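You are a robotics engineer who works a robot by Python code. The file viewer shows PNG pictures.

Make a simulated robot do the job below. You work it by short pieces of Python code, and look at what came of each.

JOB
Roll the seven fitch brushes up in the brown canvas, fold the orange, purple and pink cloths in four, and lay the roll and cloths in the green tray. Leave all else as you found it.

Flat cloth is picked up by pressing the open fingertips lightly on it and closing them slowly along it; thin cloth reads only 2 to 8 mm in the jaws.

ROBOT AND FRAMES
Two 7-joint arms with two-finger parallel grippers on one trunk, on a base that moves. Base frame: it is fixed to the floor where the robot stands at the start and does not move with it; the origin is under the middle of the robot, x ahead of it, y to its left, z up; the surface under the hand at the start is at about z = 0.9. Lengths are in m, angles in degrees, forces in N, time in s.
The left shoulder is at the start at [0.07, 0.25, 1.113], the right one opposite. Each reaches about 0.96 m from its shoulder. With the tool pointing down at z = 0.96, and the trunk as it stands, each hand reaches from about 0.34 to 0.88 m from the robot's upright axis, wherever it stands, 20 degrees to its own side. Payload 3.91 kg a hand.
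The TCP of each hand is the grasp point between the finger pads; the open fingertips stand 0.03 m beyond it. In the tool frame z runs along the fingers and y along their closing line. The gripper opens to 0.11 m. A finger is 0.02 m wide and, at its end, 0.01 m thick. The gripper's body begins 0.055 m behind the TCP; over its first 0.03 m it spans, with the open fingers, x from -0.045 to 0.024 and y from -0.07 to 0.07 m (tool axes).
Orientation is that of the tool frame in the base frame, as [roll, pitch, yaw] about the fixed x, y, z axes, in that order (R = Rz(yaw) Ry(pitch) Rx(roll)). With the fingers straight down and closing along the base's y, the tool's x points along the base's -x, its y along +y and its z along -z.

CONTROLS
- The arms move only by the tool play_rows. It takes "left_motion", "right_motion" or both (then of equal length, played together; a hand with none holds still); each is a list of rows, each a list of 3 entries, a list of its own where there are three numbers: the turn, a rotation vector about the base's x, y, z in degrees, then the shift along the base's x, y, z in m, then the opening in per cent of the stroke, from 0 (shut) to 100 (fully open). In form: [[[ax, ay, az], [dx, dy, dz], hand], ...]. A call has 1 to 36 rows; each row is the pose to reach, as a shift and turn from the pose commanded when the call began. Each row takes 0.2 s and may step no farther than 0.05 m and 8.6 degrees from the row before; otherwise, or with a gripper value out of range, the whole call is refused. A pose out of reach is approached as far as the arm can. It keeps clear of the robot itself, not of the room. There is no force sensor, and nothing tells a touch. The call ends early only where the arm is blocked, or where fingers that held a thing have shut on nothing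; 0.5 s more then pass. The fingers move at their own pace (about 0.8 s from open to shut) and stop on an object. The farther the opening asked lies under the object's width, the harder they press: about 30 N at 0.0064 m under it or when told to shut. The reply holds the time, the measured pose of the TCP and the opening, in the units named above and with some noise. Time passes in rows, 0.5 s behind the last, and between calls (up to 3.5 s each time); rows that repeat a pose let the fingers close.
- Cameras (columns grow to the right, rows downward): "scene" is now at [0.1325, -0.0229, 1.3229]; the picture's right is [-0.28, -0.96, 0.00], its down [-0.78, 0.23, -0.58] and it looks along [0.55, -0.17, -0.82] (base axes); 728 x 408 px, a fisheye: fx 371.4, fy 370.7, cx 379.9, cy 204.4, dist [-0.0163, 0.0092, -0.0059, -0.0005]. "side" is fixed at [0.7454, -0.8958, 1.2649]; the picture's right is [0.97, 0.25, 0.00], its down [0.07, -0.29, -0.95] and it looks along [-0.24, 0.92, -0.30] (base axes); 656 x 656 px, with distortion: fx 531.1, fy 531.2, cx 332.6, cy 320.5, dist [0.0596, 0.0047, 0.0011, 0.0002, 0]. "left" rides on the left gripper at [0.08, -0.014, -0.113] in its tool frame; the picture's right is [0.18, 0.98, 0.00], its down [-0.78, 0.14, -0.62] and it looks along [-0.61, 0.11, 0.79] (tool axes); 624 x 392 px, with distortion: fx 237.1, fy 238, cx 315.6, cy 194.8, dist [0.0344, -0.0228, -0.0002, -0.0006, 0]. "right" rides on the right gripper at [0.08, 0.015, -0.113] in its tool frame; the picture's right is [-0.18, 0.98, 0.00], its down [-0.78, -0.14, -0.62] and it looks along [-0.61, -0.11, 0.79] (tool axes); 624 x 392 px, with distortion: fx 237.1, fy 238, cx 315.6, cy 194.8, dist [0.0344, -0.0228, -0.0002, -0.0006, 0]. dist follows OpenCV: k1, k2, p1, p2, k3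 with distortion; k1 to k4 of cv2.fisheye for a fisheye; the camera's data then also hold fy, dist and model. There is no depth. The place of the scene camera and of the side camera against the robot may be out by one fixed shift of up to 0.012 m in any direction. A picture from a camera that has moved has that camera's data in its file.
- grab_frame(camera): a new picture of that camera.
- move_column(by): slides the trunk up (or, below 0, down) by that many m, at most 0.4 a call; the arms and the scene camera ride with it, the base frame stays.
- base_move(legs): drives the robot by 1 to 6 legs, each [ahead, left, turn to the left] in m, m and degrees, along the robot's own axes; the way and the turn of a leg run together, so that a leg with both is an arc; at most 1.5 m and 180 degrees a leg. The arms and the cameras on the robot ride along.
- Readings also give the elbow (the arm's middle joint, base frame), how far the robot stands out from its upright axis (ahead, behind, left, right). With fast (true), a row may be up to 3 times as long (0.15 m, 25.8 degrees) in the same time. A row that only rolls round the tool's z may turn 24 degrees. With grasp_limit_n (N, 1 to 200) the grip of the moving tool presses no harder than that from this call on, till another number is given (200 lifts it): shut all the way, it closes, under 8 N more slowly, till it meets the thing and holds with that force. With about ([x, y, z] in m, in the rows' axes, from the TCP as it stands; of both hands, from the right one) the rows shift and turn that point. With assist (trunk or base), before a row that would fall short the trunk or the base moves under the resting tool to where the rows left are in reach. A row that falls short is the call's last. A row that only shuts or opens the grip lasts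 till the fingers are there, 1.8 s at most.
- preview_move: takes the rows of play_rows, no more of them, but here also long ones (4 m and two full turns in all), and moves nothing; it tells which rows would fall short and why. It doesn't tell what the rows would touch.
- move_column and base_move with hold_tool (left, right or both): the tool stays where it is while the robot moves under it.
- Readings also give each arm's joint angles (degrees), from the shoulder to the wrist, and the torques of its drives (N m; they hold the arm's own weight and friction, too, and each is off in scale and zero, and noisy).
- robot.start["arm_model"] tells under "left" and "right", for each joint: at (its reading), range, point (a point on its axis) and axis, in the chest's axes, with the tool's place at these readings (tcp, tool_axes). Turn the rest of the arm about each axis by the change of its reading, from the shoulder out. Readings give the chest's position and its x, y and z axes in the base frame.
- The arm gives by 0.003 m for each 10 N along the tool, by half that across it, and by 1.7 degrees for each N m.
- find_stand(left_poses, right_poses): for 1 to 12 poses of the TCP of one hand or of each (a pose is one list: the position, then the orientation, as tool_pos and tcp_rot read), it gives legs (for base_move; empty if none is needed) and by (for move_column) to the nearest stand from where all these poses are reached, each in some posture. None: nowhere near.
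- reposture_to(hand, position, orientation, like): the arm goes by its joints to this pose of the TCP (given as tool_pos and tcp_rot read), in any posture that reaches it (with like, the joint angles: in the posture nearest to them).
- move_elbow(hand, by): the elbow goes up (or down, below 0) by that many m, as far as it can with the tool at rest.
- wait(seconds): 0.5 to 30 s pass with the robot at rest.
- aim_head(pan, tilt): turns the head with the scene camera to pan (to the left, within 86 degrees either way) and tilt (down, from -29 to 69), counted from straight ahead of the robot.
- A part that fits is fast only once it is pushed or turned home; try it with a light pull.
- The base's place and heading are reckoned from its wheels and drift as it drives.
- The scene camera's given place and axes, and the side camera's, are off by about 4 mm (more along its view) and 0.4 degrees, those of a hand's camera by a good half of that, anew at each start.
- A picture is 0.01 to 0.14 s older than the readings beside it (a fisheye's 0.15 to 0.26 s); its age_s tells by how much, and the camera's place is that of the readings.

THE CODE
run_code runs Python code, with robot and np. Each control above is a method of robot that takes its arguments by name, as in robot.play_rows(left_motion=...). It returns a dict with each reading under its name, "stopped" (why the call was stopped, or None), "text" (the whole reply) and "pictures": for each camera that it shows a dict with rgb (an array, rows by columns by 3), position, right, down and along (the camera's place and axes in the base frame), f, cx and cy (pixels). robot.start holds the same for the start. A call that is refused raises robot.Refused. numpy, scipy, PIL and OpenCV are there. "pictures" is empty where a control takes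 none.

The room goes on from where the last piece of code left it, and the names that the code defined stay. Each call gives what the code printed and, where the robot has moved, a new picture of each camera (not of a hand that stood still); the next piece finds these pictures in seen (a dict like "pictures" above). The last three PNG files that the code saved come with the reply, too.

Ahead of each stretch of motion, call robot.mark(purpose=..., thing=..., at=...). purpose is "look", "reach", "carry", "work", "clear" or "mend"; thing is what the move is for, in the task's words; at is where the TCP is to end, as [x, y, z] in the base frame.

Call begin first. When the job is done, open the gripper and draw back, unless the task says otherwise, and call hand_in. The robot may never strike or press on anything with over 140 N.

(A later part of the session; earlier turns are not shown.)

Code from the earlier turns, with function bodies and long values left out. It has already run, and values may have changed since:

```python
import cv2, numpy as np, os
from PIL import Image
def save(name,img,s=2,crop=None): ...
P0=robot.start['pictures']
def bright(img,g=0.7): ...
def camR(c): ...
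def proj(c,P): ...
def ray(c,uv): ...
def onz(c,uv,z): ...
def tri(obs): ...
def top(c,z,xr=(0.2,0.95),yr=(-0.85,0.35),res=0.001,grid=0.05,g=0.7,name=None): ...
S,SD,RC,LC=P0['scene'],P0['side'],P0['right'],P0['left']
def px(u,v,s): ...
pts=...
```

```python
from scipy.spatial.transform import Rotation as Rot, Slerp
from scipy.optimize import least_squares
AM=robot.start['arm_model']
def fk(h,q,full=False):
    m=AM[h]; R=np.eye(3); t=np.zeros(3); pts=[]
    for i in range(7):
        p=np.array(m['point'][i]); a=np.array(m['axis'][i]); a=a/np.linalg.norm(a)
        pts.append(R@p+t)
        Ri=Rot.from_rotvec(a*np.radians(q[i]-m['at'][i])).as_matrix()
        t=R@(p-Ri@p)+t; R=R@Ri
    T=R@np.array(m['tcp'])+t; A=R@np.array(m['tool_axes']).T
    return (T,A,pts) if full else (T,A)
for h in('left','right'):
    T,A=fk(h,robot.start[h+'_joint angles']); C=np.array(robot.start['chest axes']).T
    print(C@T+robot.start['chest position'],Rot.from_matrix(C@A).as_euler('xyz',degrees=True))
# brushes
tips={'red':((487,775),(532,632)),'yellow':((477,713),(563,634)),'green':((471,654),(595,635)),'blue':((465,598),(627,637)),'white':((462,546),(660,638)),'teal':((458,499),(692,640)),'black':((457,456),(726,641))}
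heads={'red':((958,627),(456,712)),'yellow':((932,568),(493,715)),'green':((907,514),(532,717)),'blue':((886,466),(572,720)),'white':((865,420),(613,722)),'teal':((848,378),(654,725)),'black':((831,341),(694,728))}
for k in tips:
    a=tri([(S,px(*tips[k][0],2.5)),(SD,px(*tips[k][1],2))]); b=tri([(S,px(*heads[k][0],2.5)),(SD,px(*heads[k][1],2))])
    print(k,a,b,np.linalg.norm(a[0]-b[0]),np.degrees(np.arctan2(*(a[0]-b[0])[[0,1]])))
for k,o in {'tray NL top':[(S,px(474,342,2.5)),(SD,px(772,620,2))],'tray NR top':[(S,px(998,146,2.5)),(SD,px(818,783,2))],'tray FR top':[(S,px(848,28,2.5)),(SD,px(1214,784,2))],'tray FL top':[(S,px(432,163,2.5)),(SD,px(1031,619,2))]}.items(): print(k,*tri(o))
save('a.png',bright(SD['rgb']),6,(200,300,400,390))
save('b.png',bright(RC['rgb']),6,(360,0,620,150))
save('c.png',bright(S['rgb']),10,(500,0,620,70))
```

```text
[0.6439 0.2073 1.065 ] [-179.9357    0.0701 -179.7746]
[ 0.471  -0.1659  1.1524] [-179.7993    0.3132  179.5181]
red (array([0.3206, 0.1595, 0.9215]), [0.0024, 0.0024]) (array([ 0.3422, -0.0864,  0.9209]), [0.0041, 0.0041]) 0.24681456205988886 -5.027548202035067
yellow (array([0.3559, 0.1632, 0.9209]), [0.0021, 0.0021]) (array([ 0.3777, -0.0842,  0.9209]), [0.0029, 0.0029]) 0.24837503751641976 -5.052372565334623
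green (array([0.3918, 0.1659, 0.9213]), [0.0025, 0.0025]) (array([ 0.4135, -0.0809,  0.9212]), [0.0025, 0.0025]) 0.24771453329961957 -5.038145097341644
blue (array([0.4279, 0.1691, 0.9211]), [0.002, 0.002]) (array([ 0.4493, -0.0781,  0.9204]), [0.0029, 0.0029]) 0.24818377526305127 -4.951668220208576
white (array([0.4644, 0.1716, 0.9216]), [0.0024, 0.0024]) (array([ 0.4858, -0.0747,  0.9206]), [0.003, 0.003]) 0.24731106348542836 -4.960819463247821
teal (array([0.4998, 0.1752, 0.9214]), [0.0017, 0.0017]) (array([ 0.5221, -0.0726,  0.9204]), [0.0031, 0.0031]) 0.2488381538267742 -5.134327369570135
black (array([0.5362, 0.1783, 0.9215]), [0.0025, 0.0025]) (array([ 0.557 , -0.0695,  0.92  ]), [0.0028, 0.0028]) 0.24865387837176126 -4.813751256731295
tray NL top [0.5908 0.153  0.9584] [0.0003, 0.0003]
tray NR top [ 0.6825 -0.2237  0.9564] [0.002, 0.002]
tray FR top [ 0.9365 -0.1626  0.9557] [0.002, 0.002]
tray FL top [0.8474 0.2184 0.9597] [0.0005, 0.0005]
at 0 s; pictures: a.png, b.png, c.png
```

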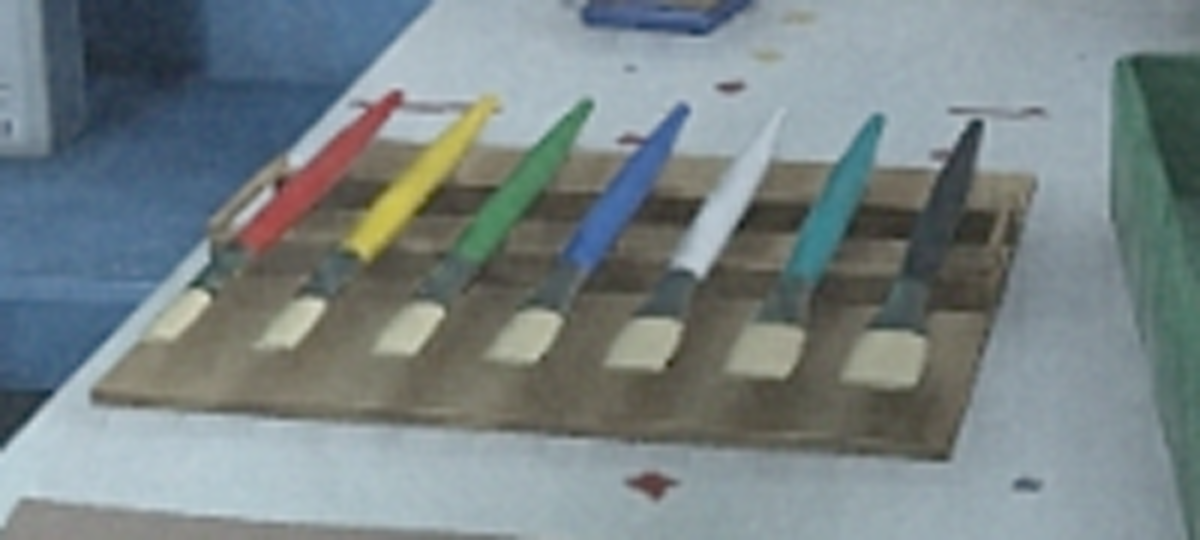

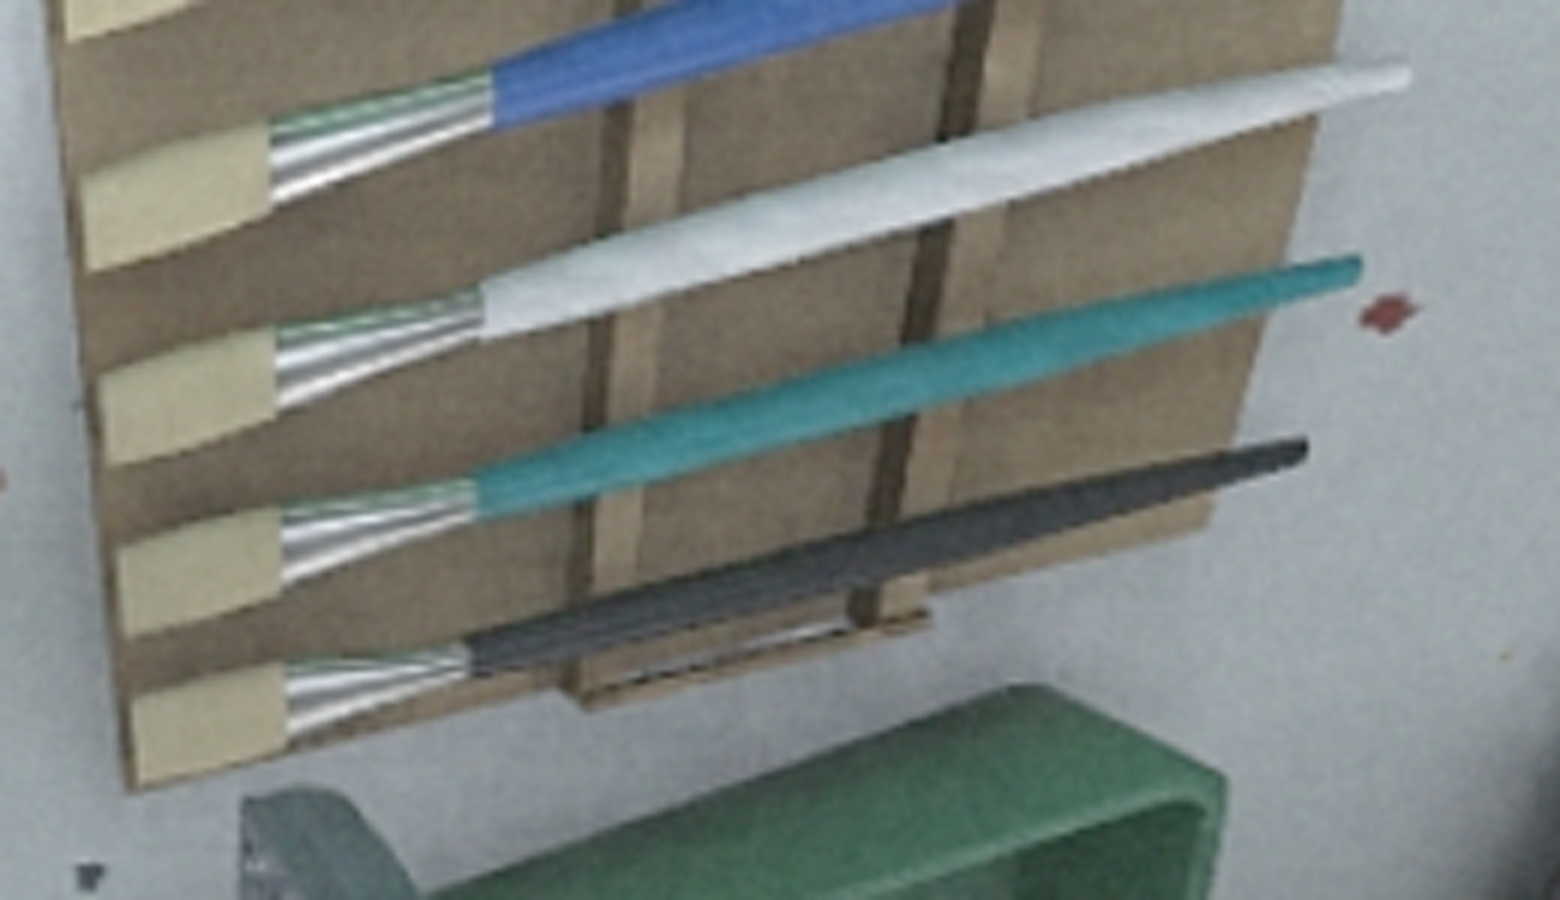

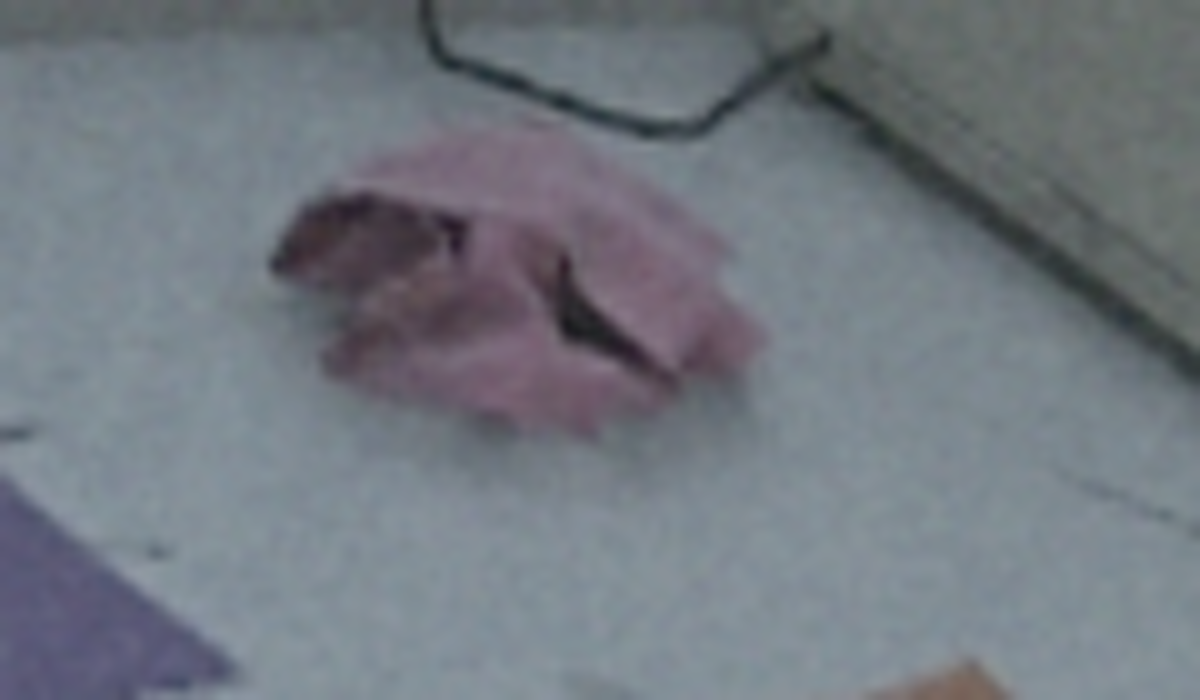

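```python
def Rz(a): return Rot.from_euler('z',a,degrees=True).as_matrix()
def Ry(a): return Rot.from_euler('y',a,degrees=True).as_matrix()
def Rx(a): return Rot.from_euler('x',a,degrees=True).as_matrix()
def down(head):  # tool down, tool x (camera side) heading in degrees
    return Rz(head)@np.diag([1.,-1,-1])
def ik(h,T,A,q0,w=0.002):
    rg=np.array(AM[h]['range']); lo,hi=rg[:,0]+2,rg[:,1]-2
    q0=np.clip(q0,lo+.01,hi-.01)
    def f(q):
        t,a=fk(h,q)
        return np.r_[(t-T)*100,Rot.from_matrix(a@A.T).as_rotvec()*20,(q-q0)*w]
    r=least_squares(f,q0,bounds=(lo,hi))
    t,a,p=fk(h,r.x,True)
    return r.x,np.linalg.norm(t-T),np.degrees(np.linalg.norm(Rot.from_matrix(a@A.T).as_rotvec())),p[3]
for X,Hc in[(0.46,1.113),(0.52,1.113),(0.46,1.25),(0.52,1.25)]:
  for head,q7 in[(90,136),(-90,-40)]:
    print('X',X,'chest',Hc,'head',head)
    q=np.array([104,37,-90,100,-79,98,q7],float)
    for t in[0,-20,-40,0,30,55]:
        A=Ry(-t)@down(head); tip=np.array([X,0.07,0.905+max(0,t)*0.0004-Hc]); T=tip-0.03*A[:,2]
        q,e,ea,el=ik('left',T,A,q); print('  ',t,q.round(0),round(e,4),round(ea,1),(el+[0,0,Hc]).round(2))
```

```text
X 0.46 chest 1.113 head 90
   0 [ 124.   21. -126.  118.  -69.   58.  170.] 0.0 0.0 [0.39 0.38 1.31]
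   -20 [ 114.   22. -121.  105.  -51.   73.  155.] 0.0 0.0 [0.41 0.39 1.26]
   -40 [ 106.   20. -119.   91.  -39.   88.  146.] 0.0 0.0 [0.43 0.37 1.21]
   0 [ 124.   21. -126.  118.  -69.   58.  170.] 0.0 0.0 [0.39 0.38 1.31]
   30 [ 150.   -2. -145.  126.  -61.   28.  170.] 0.0263 15.1 [0.28 0.23 1.45]
   55 [ 168.  -21. -145.  130.  -47.   15.  170.] 0.0583 29.7 [0.16 0.1  1.47]
X 0.46 chest 1.113 head -90
   0 [ 95.  31. -94. 118. -87.  87.  -3.] 0.0 0.0 [0.42 0.44 1.14]
   -20 [ 90.  29. -91. 105. -70.  94. -14.] 0.0 0.0 [0.43 0.42 1.12]
   -40 [ 86.  25. -90.  91. -56. 103. -20.] 0.0 0.0 [0.44 0.4  1.09]
   0 [ 91.  31. -89. 118. -89.  91.  -3.] 0.0 0.0 [0.42 0.44 1.12]
   30 [  92.   30.  -94.  134. -119.   94.   14.] 0.0 0.0 [0.42 0.43 1.13]
   55 [  93.   24. -106.  142. -148.  106.   27.] 0.0025 0.5 [0.44 0.39 1.13]
X 0.52 chest 1.113 head 90
   0 [ 95.  29. -94. 107. -86.  87. 168.] 0.0 0.0 [0.42 0.43 1.14]
   -20 [ 91.  25. -92.  93. -71.  96. 158.] 0.0 0.0 [0.44 0.4  1.12]
   -40 [ 86.  21. -91.  78. -58. 108. 153.] 0.0 0.0 [0.45 0.37 1.09]
   0 [ 91.  29. -89. 107. -89.  91. 168.] 0.0 0.0 [0.42 0.43 1.12]
   30 [  66.   27.  -66.  126. -133.  110.  170.] 0.0 0.0 [0.4  0.41 0.97]
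   55 [  62.   28.  -74.  135. -162.  108.  170.] 0.0034 2.4 [0.39 0.42 0.95]
X 0.52 chest 1.113 head -90
   0 [ 95.  29. -94. 107. -86.  87. -12.] 0.0 0.0 [0.42 0.43 1.14]
   -20 [ 91.  25. -92.  93. -71.  96. -22.] 0.0 0.0 [0.44 0.4  1.12]
   -40 [ 86.  21. -91.  78. -58. 108. -27.] 0.0 0.0 [0.45 0.37 1.09]
   0 [ 91.  29. -89. 107. -89.  91. -12.] 0.0 0.0 [0.42 0.43 1.12]
   30 [  91.   31.  -93.  126. -120.   90.    5.] 0.0 0.0 [0.42 0.44 1.12]
   55 [  90.   29. -102.  135. -151.   98.   17.] 0.0 0.0 [0.43 0.43 1.11]
X 0.46 chest 1.25 head 90
   0 [  60.   29.  -76.  114. -114.   99.  170.] 0.0 0.0 [0.38 0.43 1.08]
   -20 [ 59.  26. -72. 101. -97. 105. 163.] 0.0 0.0 [0.39 0.41 1.07]
   -40 [ 58.  21. -70.  86. -83. 113. 157.] 0.0 0.0 [0.39 0.38 1.06]
   0 [  58.   29.  -73.  114. -116.  101.  169.] 0.0 0.0 [0.37 0.43 1.06]
   30 [  46.   29.  -72.  129. -156.  105.  170.] 0.0 0.0 [0.33 0.43 1.  ]
   55 [  52.   32.  -81.  133. -162.  100.  170.] 0.0226 16.6 [0.34 0.45 1.04]
X 0.46 chest 1.25 head -90
   0 [  80.   30.  -99.  114. -103.   81.   -4.] 0.0 0.0 [0.42 0.43 1.19]
   -20 [ 77.  28. -95. 101. -84.  87. -17.] 0.0 0.0 [0.42 0.42 1.17]
   -40 [ 73.  23. -92.  86. -69.  98. -26.] 0.0 0.0 [0.43 0.39 1.14]
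   0 [  75.   30.  -93.  114. -106.   86.   -5.] 0.0 0.0 [0.41 0.44 1.16]
   30 [  73.   30. -100.  129. -142.   92.   12.] 0.0 0.0 [0.4  0.43 1.14]
   55 [  91.   14. -131.  133. -162.   99.   45.] 0.0 0.0 [0.46 0.33 1.24]
X 0.52 chest 1.25 head 90
   0 [  82.   28.  -99.  104. -100.   79.  168.] 0.0 0.0 [0.42 0.42 1.2 ]
   -20 [ 78.  24. -95.  89. -82.  89. 155.] 0.0 0.0 [0.43 0.4  1.18]
   -40 [ 75.  18. -93.  72. -69. 102. 145.] 0.0 0.0 [0.44 0.36 1.15]
   0 [  76.   29.  -93.  104. -104.   84.  167.] 0.0 0.0 [0.42 0.42 1.17]
   30 [  54.   30.  -76.  121. -149.   97.  170.] 0.0 0.0 [0.36 0.43 1.05]
   55 [  56.   32.  -82.  126. -162.   93.  170.] 0.0167 13.3 [0.36 0.45 1.06]
X 0.52 chest 1.25 head -90
   0 [  82.   28.  -99.  104. -100.   79.  -12.] 0.0 0.0 [0.42 0.42 1.2 ]
   -20 [ 79.  24. -95.  89. -82.  89. -25.] 0.0 0.0 [0.43 0.4  1.18]
   -40 [ 75.  18. -93.  72. -69. 102. -35.] 0.0 0.0 [0.44 0.36 1.15]
   0 [  77.   29.  -93.  104. -104.   84.  -13.] 0.0 0.0 [0.42 0.42 1.17]
   30 [  74.   31.  -97.  121. -140.   86.    5.] 0.0 0.0 [0.41 0.44 1.15]
   55 [  92.   19. -129.  127. -162.   89.   39.] 0.0 0.0 [0.45 0.36 1.25]
at 0 s; pictures: none, as the robot has not moved
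```

```python
robot.mark(purpose="look",thing="right end of the bench and the pink cloth",at=robot.start['right_tool_pos'])
r=robot.aim_head(pan=-58,tilt=45)
print(r['text'])
c=robot.grab_frame(camera='scene'); print(c.keys())
c=c['pictures']['scene']; save('a.png',bright(c['rgb'],0.6),2.5); S1=c
```

```text
time_s: 1.5
left_tool_pos: [0.6483, 0.2071, 1.0616]
left_tcp_rot: [-179.9, -0.3, -179.7]
left_opening: 0.11
left_joint angles: [104.2, 36.7, -90.5, 85.5, -79.1, 98.7, -130.1]
left_joint torques: [25.42, -1.19, 7.99, -0.42, 0.0, 0.08, -0.04]
left_elbow: [0.3932, 0.473, 1.1941]
right_tool_pos: [0.4759, -0.166, 1.1497]
right_tcp_rot: [-179.8, -0.1, 179.6]
right_opening: 0.11
right_joint angles: [122.6, 42.1, -93.6, 111.1, -60.9, 98.4, -109.2]
right_joint torques: [17.01, -3.45, 8.74, -3.59, 0.14, -0.1, 0.01]
right_elbow: [0.332, -0.5031, 1.279]
trunk travel left (down, up): [-0.548, 0.392]
robot x, y, heading: [0.0018, 0.0013, 0.1]
stands out: [0.7, 0.29, 0.54, 0.57]
chest position: [0.0044, 0.0001, 1.113]
chest axes: [[1.0, 0.0, -0.0041], [0.0, 1.0, 0.0], [0.0041, 0.0, 1.0]]
head pan, tilt: [-57.9, 44.9]
dict_keys(['stopped', 'text', 'taken', 'pictures'])
at 1 s; pictures: scene, side, a.png
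```

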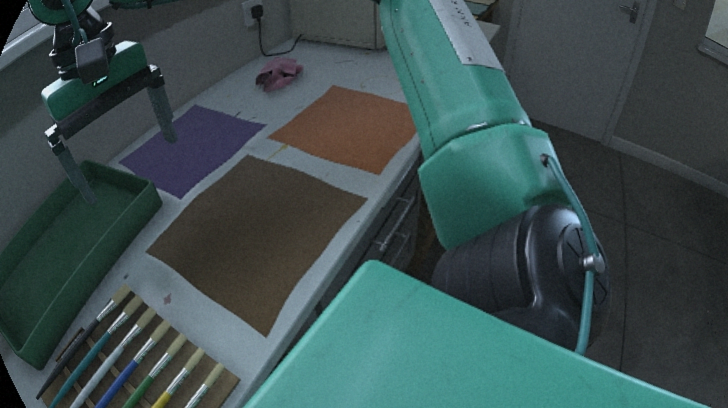

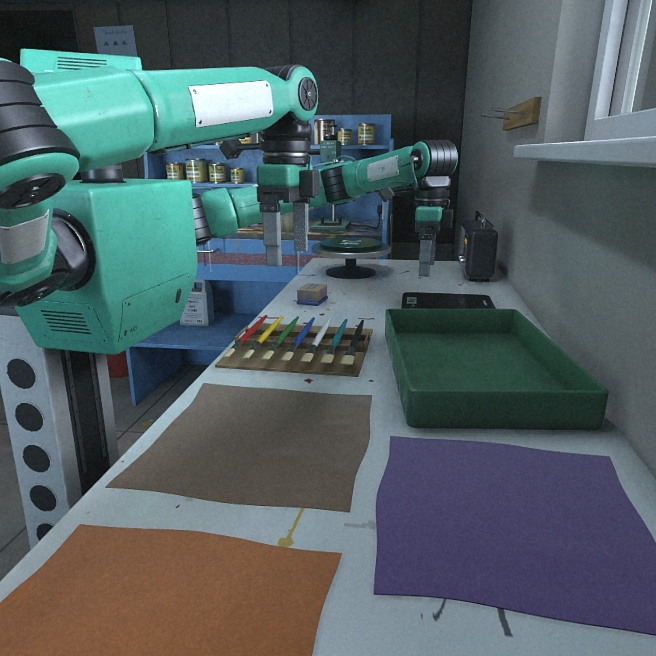

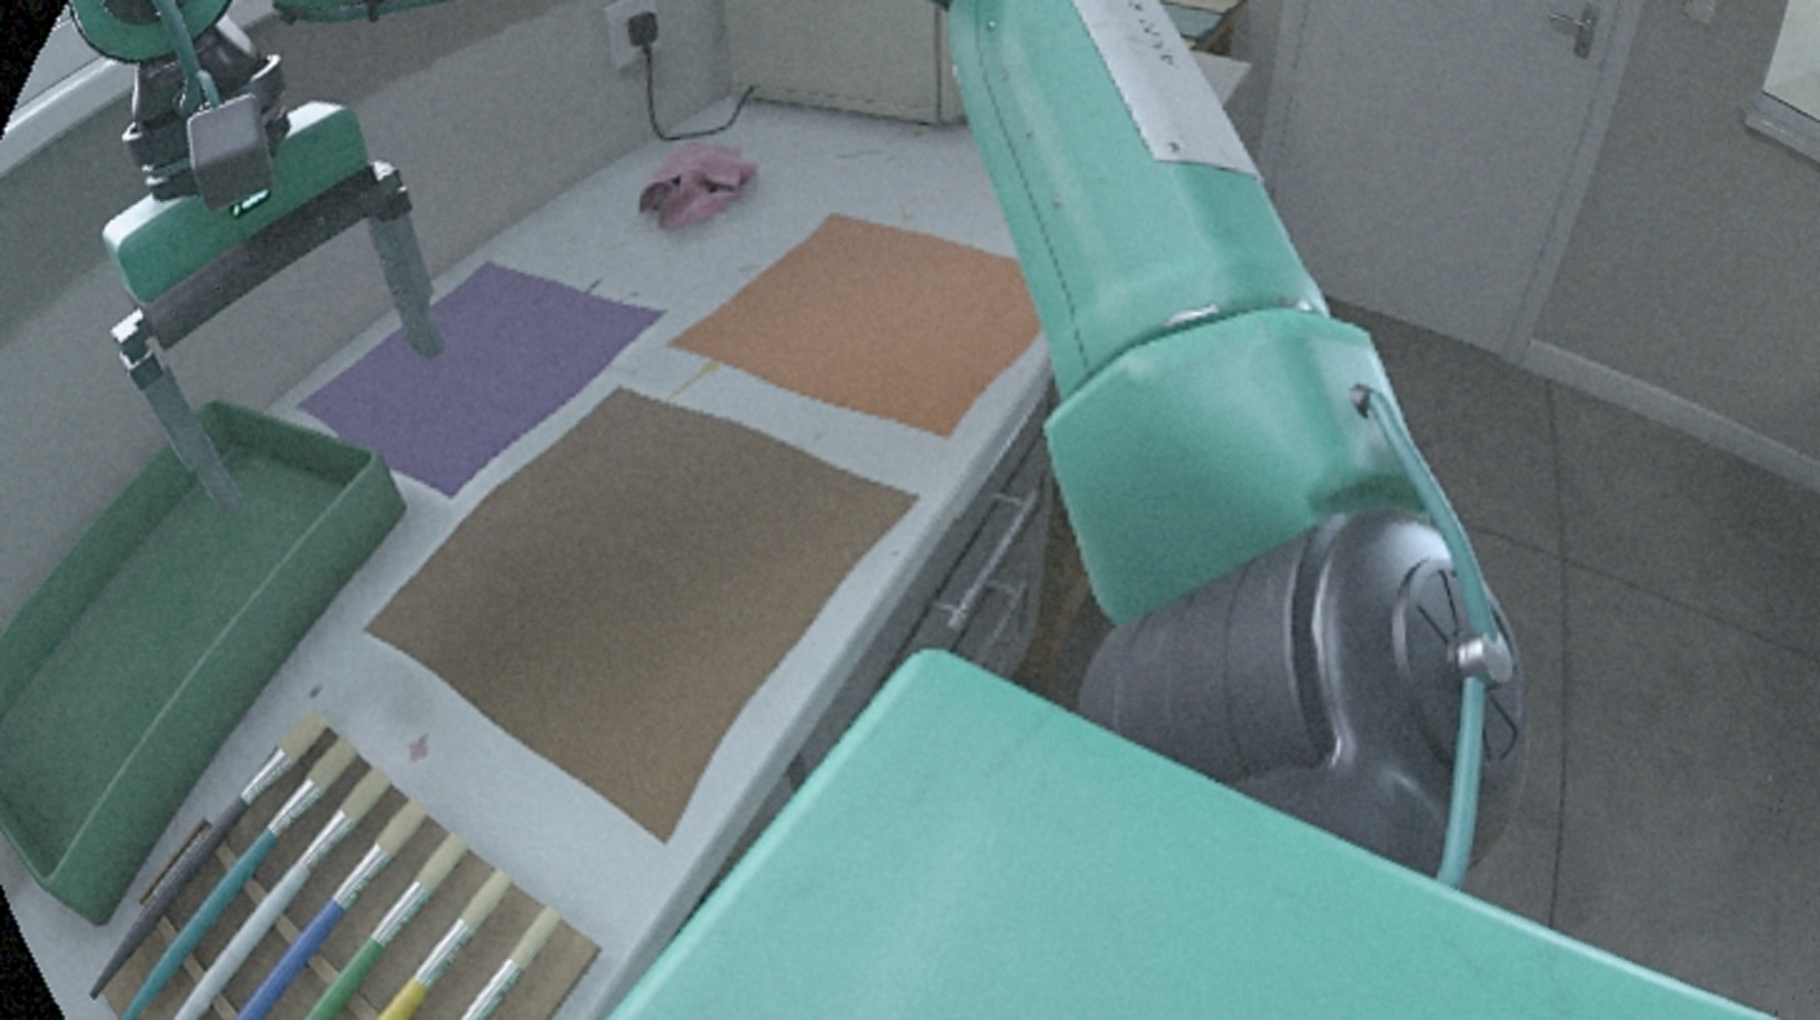

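```python
for uv in [(730,98),(945,125)]: print(onz(S1,px(*uv,2.5),0.9))
robot.mark(purpose="reach",thing="fitch brushes and brown canvas",at=[0.596,-0.083,1.0615])
r=robot.base_move(legs=[[-0.049,-0.345,4.9]]); print(r['text'])
r=robot.aim_head(pan=12,tilt=50)
ST=r
def grab(cam): return robot.grab_frame(camera=cam)['pictures'][cam]
S2=grab('scene'); print(S2['position'])
top(S2,0.9,name='a.png',res=0.0008)
```

```text
[ 1.0466 -0.9894  0.9   ]
[ 0.7109 -1.0351  0.9   ]
time_s: 4.2
left_tool_pos: [0.5891, -0.0813, 1.0615]
left_tcp_rot: [-179.9, -0.2, -174.4]
left_opening: 0.11
left_joint angles: [104.2, 36.7, -90.5, 85.5, -79.1, 98.7, -130.1]
left_joint torques: [25.79, -1.7, 7.85, -0.92, 0.01, 0.06, 0.0]
left_elbow: [0.3098, 0.16, 1.1939]
right_tool_pos: [0.4518, -0.4689, 1.1497]
right_tcp_rot: [-179.8, -0.1, -175.1]
right_opening: 0.11
right_joint angles: [122.6, 42.1, -93.6, 111.1, -60.9, 98.4, -109.1]
right_joint torques: [16.94, -3.01, 8.31, -3.69, 0.08, -0.09, -0.04]
right_elbow: [0.34, -0.8171, 1.279]
trunk travel left (down, up): [-0.548, 0.392]
robot x, y, heading: [-0.0372, -0.3452, 5.4]
stands out: [0.7, 0.29, 0.54, 0.57]
chest position: [-0.0329, -0.3472, 1.1127]
chest axes: [[0.9957, 0.0927, -0.004], [-0.0927, 0.9957, 0.0005], [0.004, -0.0001, 1.0]]
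head pan, tilt: [-57.9, 44.9]
[ 0.0996 -0.3166  1.3294]
at 6 s; pictures: scene, right, left, side, a.png
```

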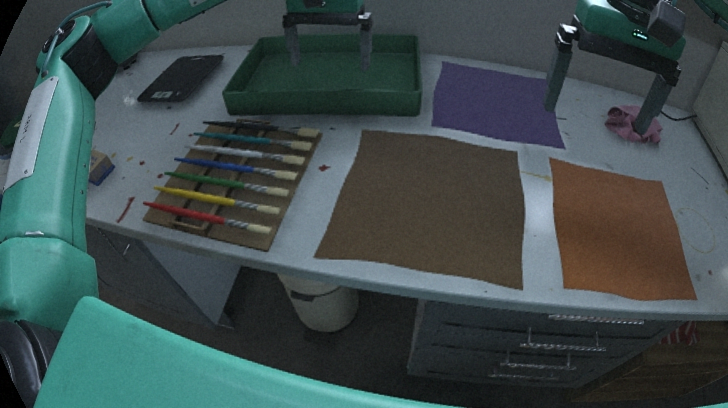

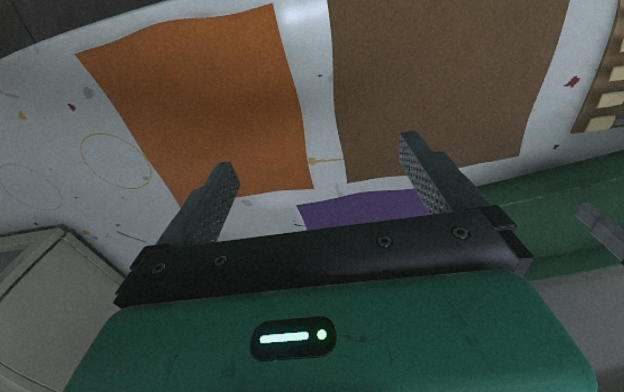

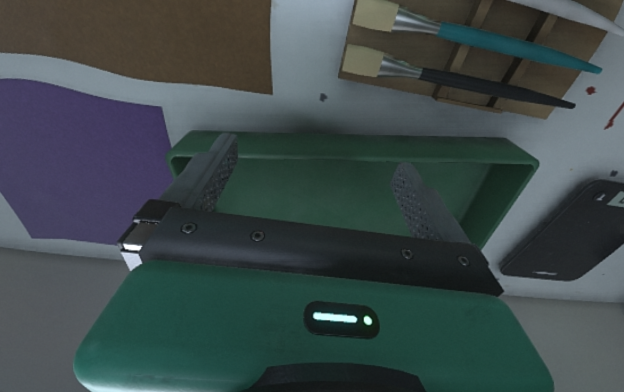

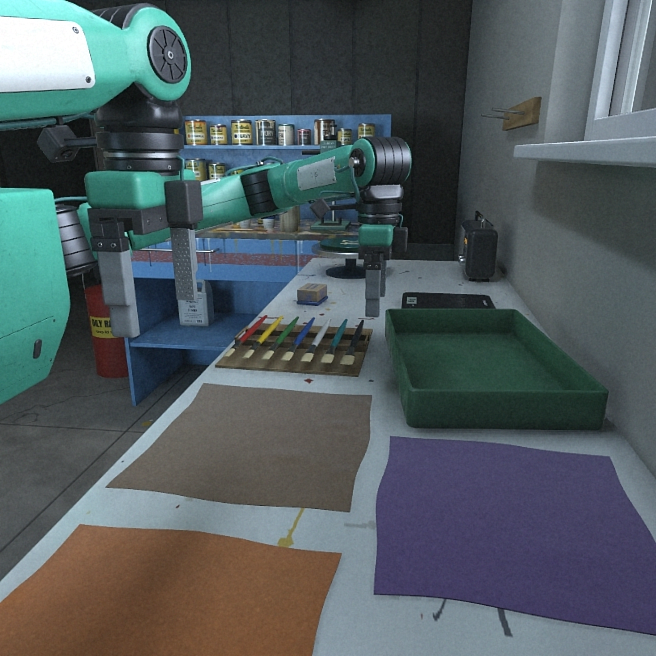

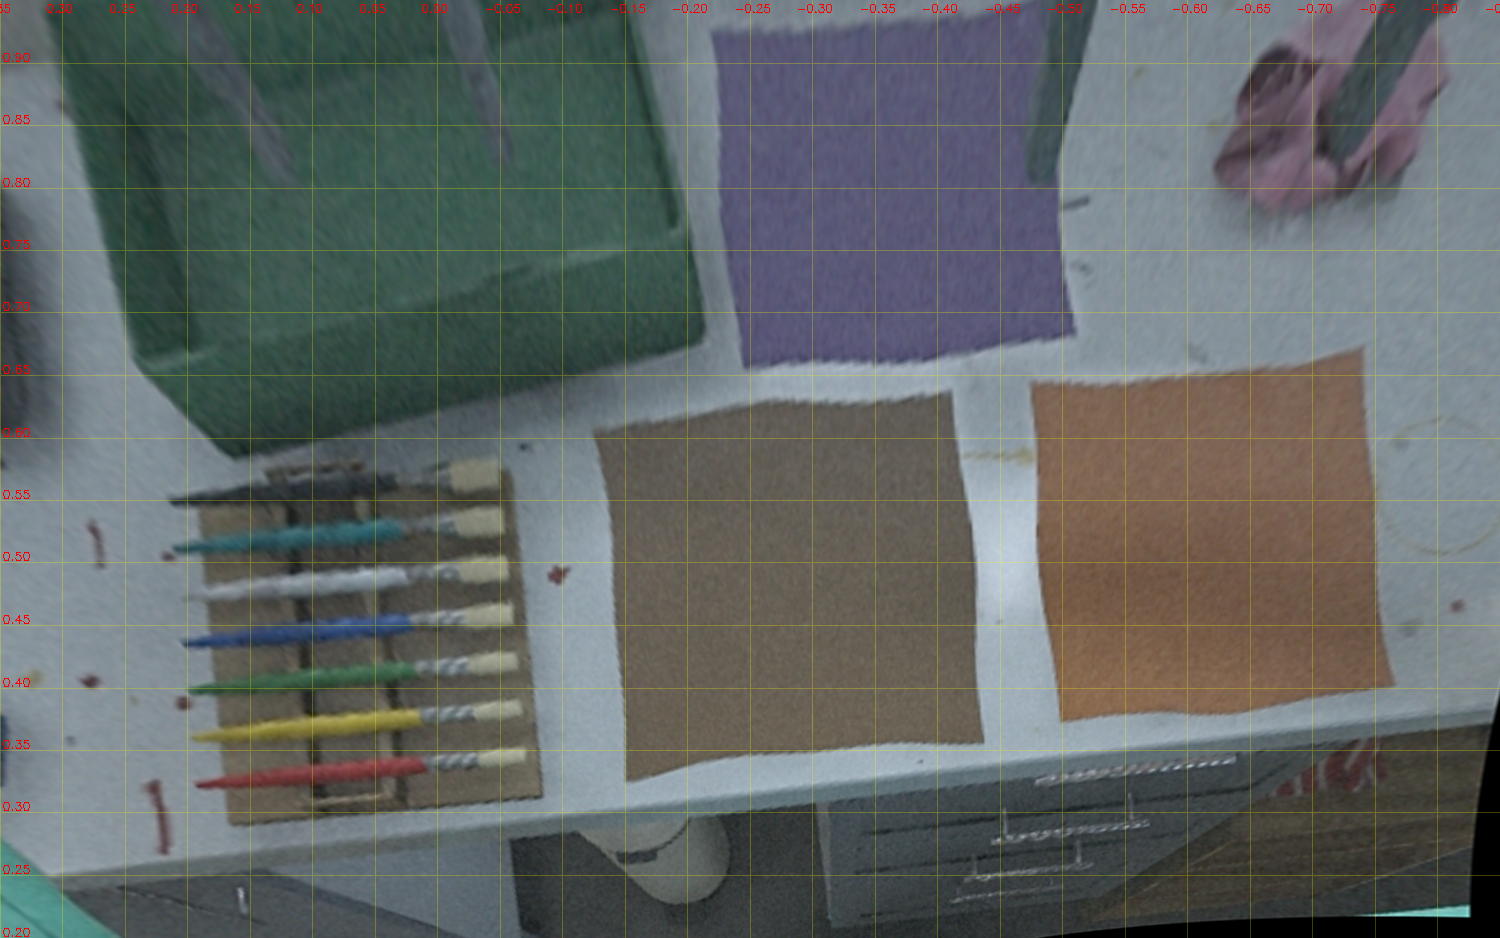

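```python
L2,R2,SD2=seen['left'],seen['right'],seen['side']
top(L2,0.9,name='a.png',res=0.0006,xr=(0.35,0.85),yr=(-0.55,0.3));top(R2,0.9,name='b.png',res=0.0006,xr=(0.3,0.8),yr=(-0.9,0.0))
save('c.png',bright(L2['rgb']),2.5)
```

```text
at 6 s; pictures: a.png, b.png, c.png
```

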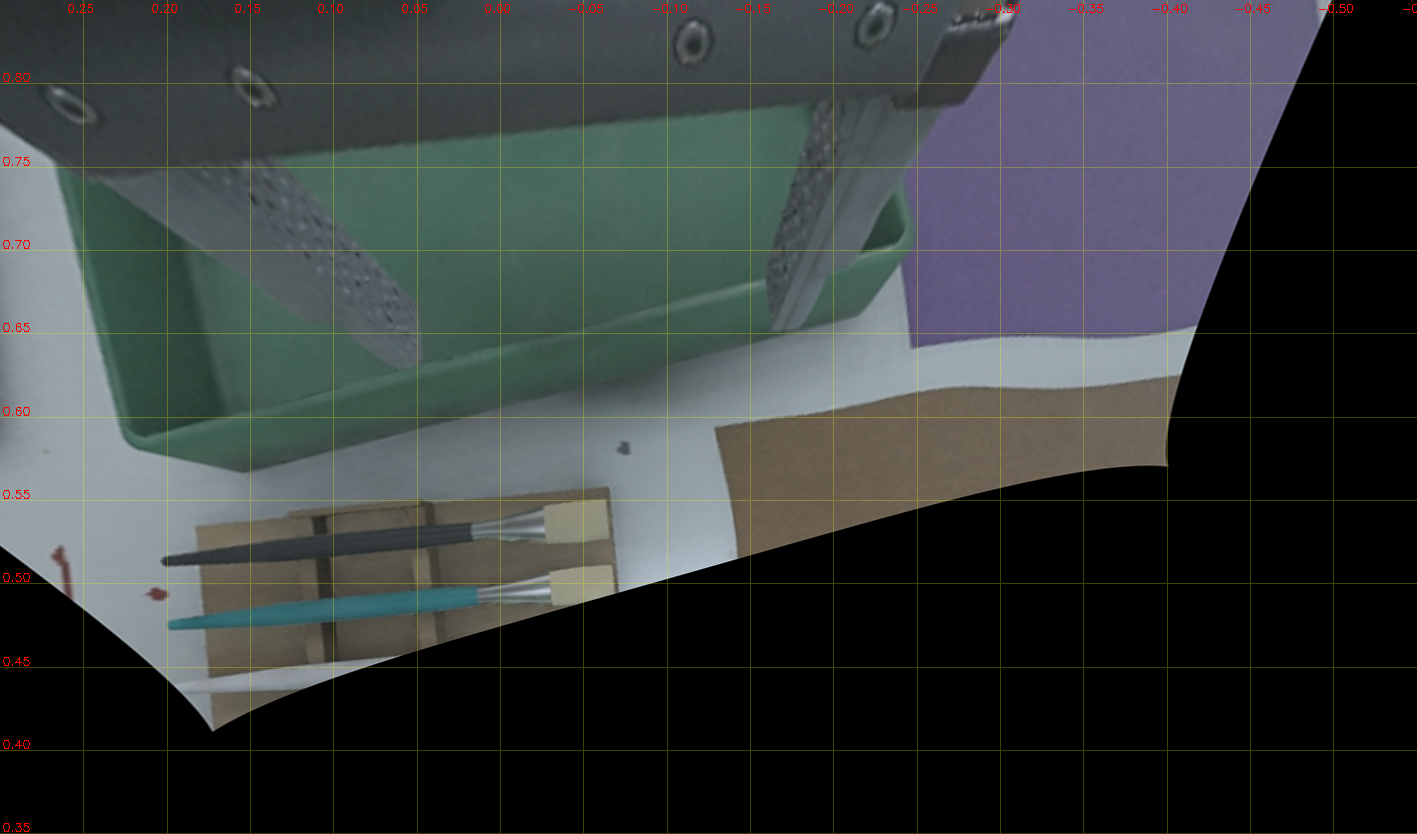

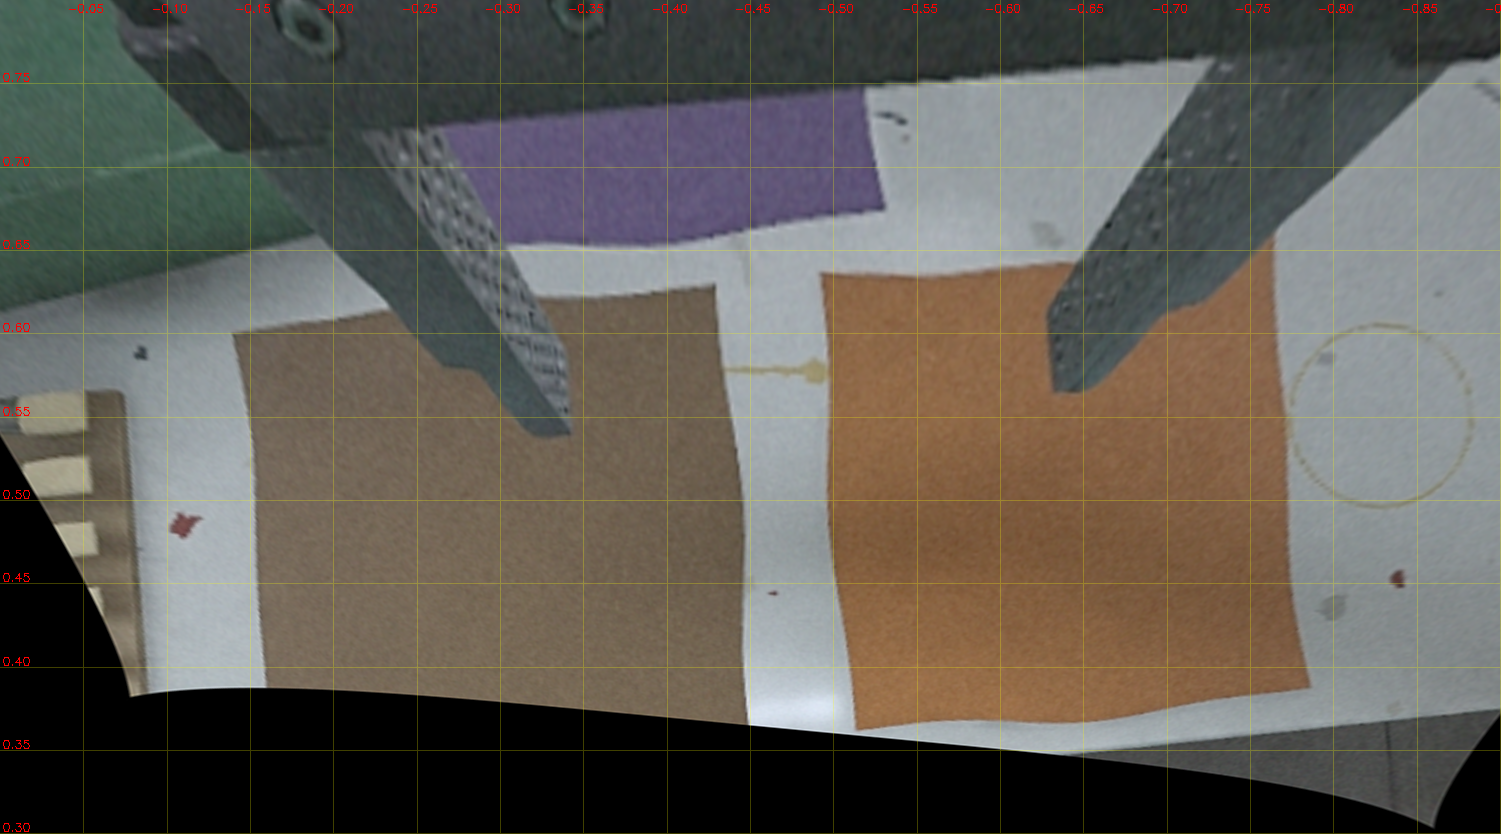

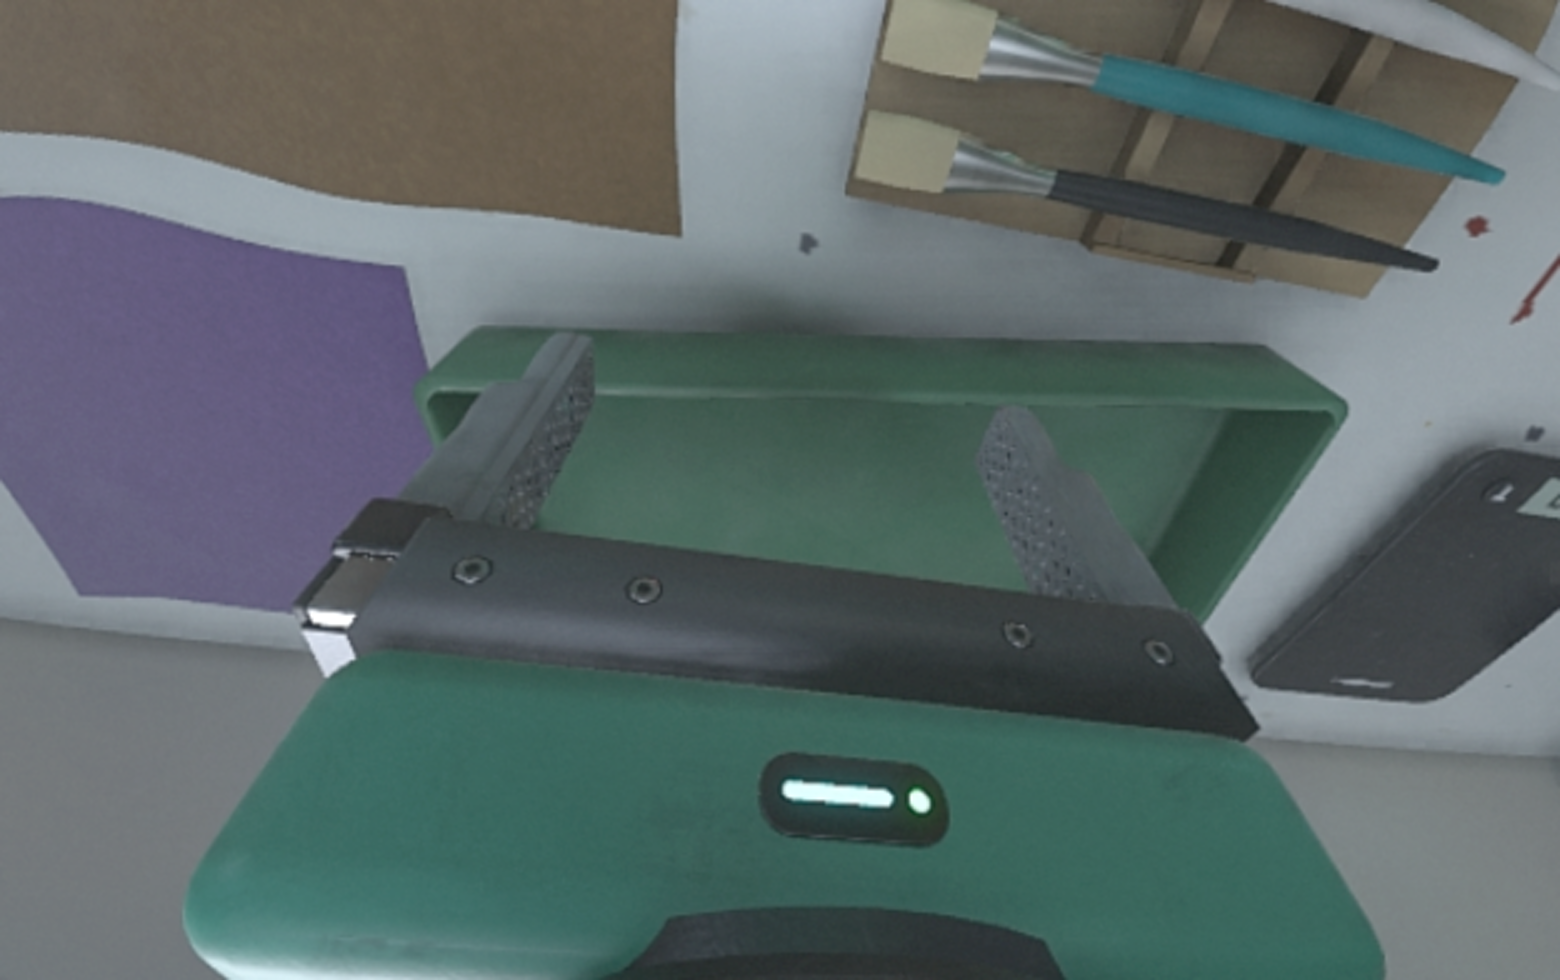

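```python
def Reul(e): return Rot.from_euler('xyz',e,degrees=True).as_matrix()
CMD={}
def sync(r,hands=('left','right'),op=None):
    for h in hands:
        o=CMD[h]['o'] if h in CMD else 100
        CMD[h]={'p':np.array(r[h+'_tool_pos'],float),'R':Reul(r[h+'_tcp_rot']),'o':o}
sync(ST)
def ang(Ra,Rb): return np.degrees(np.linalg.norm(Rot.from_matrix(Rb@Ra.T).as_rotvec()))
def seg(a,b,n):
    rv=Rot.from_matrix(b[1]@a[1].T).as_rotvec()
    return [(a[0]+(b[0]-a[0])*s,Rot.from_rotvec(rv*s).as_matrix()@a[1],a[2]+(b[2]-a[2])*s) for s in np.arange(1,n+1)/n]
def cur(h): return (CMD[h]['p'].copy(),CMD[h]['R'].copy(),CMD[h]['o'])
def path(wp,step=0.04,astep=8.0):
    """wp: {hand:[(p,R,o[,n])...]} equal count; returns {hand:[poses]}"""
    hs=list(wp); out={h:[] for h in hs}; last={h:cur(h) for h in hs}
    for i in range(len(wp[hs[0]])):
        n=1; tg={}
        for h in hs:
            w=wp[h][i]; l=last[h]
            t=(l[0] if w[0] is None else np.array(w[0],float),l[1] if w[1] is None else w[1],l[2] if w[2] is None else w[2]); tg[h]=t
            n=max(n,int(np.ceil(np.linalg.norm(t[0]-l[0])/step-1e-6)),int(np.ceil(ang(l[1],t[1])/astep-1e-6)),w[3] if len(w)>3 else 1)
        for h in hs: out[h]+=seg(last[h],tg[h],n); last[h]=tg[h]
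    return out
def rows(h,poses):
    p0,R0,_=cur(h)
    return [[[float(v) for v in np.degrees(Rot.from_matrix(R@R0.T).as_rotvec())],[float(v) for v in p-p0],float(np.clip(o,0,100))] for p,R,o in poses]
def brief(r,hands=('left','right')):
    for h in hands:
        p=np.array(r[h+'_tool_pos'])
        print(h,p,r[h+'_tcp_rot'],'open',r[h+'_opening'],'err',(p-CMD[h]['p']).round(4),'aerr %.1f'%ang(Reul(r[h+'_tcp_rot']),CMD[h]['R']),'q',r[h+'_joint angles'],'tq',r[h+'_joint torques'])
    if r['stopped']: print('STOPPED',r['stopped'])
def play(ps,quiet=False,**kw):
    global ST
    hs=list(ps); N=len(ps[hs[0]]); k=int(np.ceil(N/36)); m=int(np.ceil(N/k))
    for i in range(0,N,m):
        part={h:ps[h][i:i+m] for h in hs}
        r=robot.play_rows(**{h+'_motion':rows(h,part[h]) for h in hs},**kw); ST=r
        for h in hs:
            p,R,o=part[h][-1]; CMD[h]={'p':p.copy(),'R':R.copy(),'o':o}
        if r['stopped']:
            brief(r,hs); print(r['text']); sync(r,hs); raise RuntimeError('stopped: %s'%r['stopped'])
    if not quiet: brief(r,hs)
    return r
def go(step=0.04,astep=8.0,quiet=False,kw={},**wp): return play(path(wp,step,astep),quiet,**kw)
def prev(ps):
    hs=list(ps); N=len(ps[hs[0]]); idx=np.unique(np.linspace(0,N-1,min(N,36)).round().astype(int))
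    r=robot.preview_move(**{h+'_motion':rows(h,[ps[h][i] for i in idx]) for h in hs}); print(r['text'][:900]); return r
TH=5.0
U=np.array([np.cos(np.radians(TH)),np.sin(np.radians(TH)),0]); V=np.array([-U[1],U[0],0]); Z=np.array([0,0,1.])
RB=down(-90+TH)
tgt=np.array([0.526,0.067,0.921+0.03+0.035])
ps=path({'left':[(tgt+[0,0,0.03],RB,27),(tgt,RB,27,2)]})
prev(ps)
robot.mark(purpose="reach",thing="black fitch brush",at=tgt.tolist())
r=play(ps); print(r.keys(), r['pictures'].keys())
```

```text
every row is in reach
left [0.5251 0.067  0.9867] [179.7, 0.2, -84.9] open 0.03 err [-0.0009  0.      0.0007] aerr 0.4 q [102.6, 57.6, -97.4, 97.1, -83.1, 92.6, -51.0] tq [20.92, -2.97, 8.3, -1.03, 0.08, 0.12, -0.06]
dict_keys(['stopped', 'text', 'time_s', 'left_tool_pos', 'left_tcp_rot', 'left_opening', 'left_joint angles', 'left_joint torques', 'left_elbow', 'right_tool_pos', 'right_tcp_rot', 'right_opening', 'right_joint angles', 'right_joint torques', 'right_elbow', "left joints allow a turn about the tool's z of", 'trunk travel left (down, up)', 'robot x, y, heading', 'stands out', 'chest position', 'chest axes', 'head pan, tilt', 'pictures']) dict_keys([])
at 10 s; pictures: scene, left, side
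```

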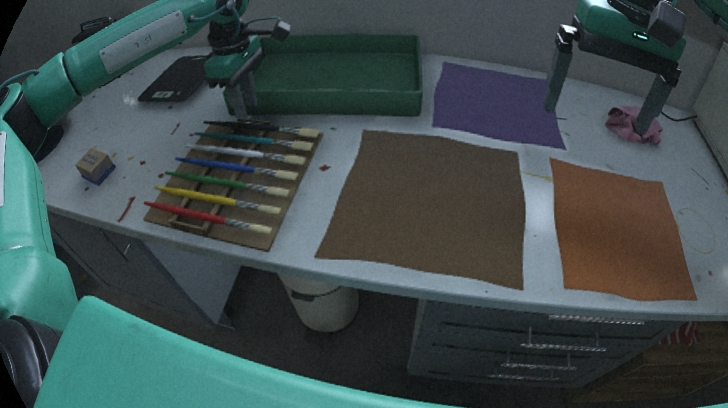

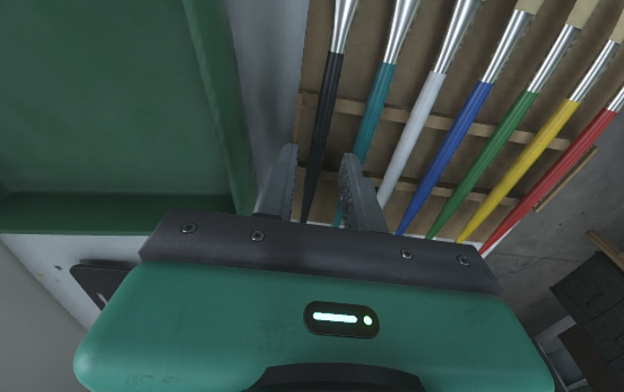

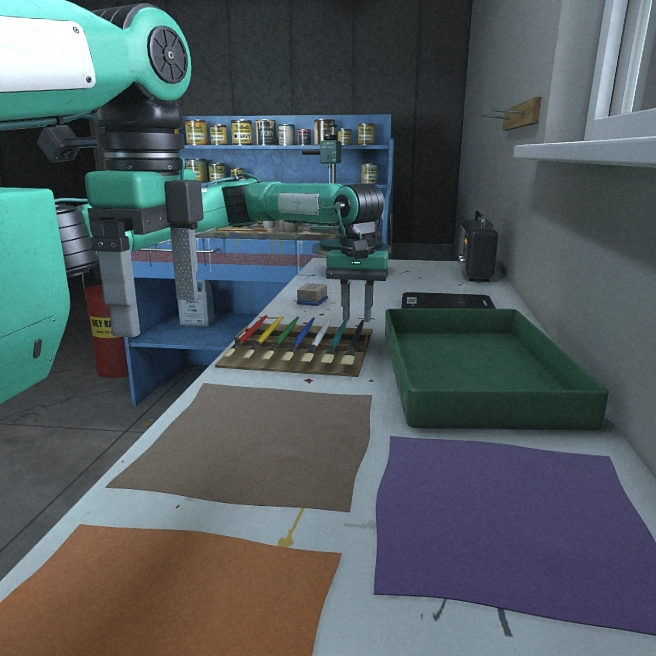

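```python
L3=seen['left']
def dots(c,pts,col=(255,0,0),s=3,img=None,g=0.7):
    im=cv2.resize(bright(c['rgb'],g),None,fx=s,fy=s,interpolation=cv2.INTER_CUBIC) if img is None else img
    for p in pts:
        u=(proj(c,np.array(p))+.5)*s-.5; cv2.circle(im,(int(round(u[0])),int(round(u[1]))),2,col,-1)
    return im
def tips_of(h,r=None):
    r=r or ST; p=np.array(r[h+'_tool_pos']); R=Reul(r[h+'_tcp_rot']); w=r[h+'_opening']/2
    return [p+R@np.array([sx*0.01,sy*(w+t),0.03]) for sx in(-1,1) for sy in(-1,1) for t in(0,0.01)]
im=dots(L3,tips_of('left')); Image.fromarray(im[:800,600:]).save('a.png')
top(L3,0.921,name='b.png',res=0.0003,xr=(0.28,0.6),yr=(-0.1,0.2),grid=0.02)
im=dots(seen['side'],tips_of('left'),s=6); Image.fromarray(im[1500:2300,1700:2500]).save('c.png')
```

```text
at 10 s; pictures: a.png, b.png, c.png
```

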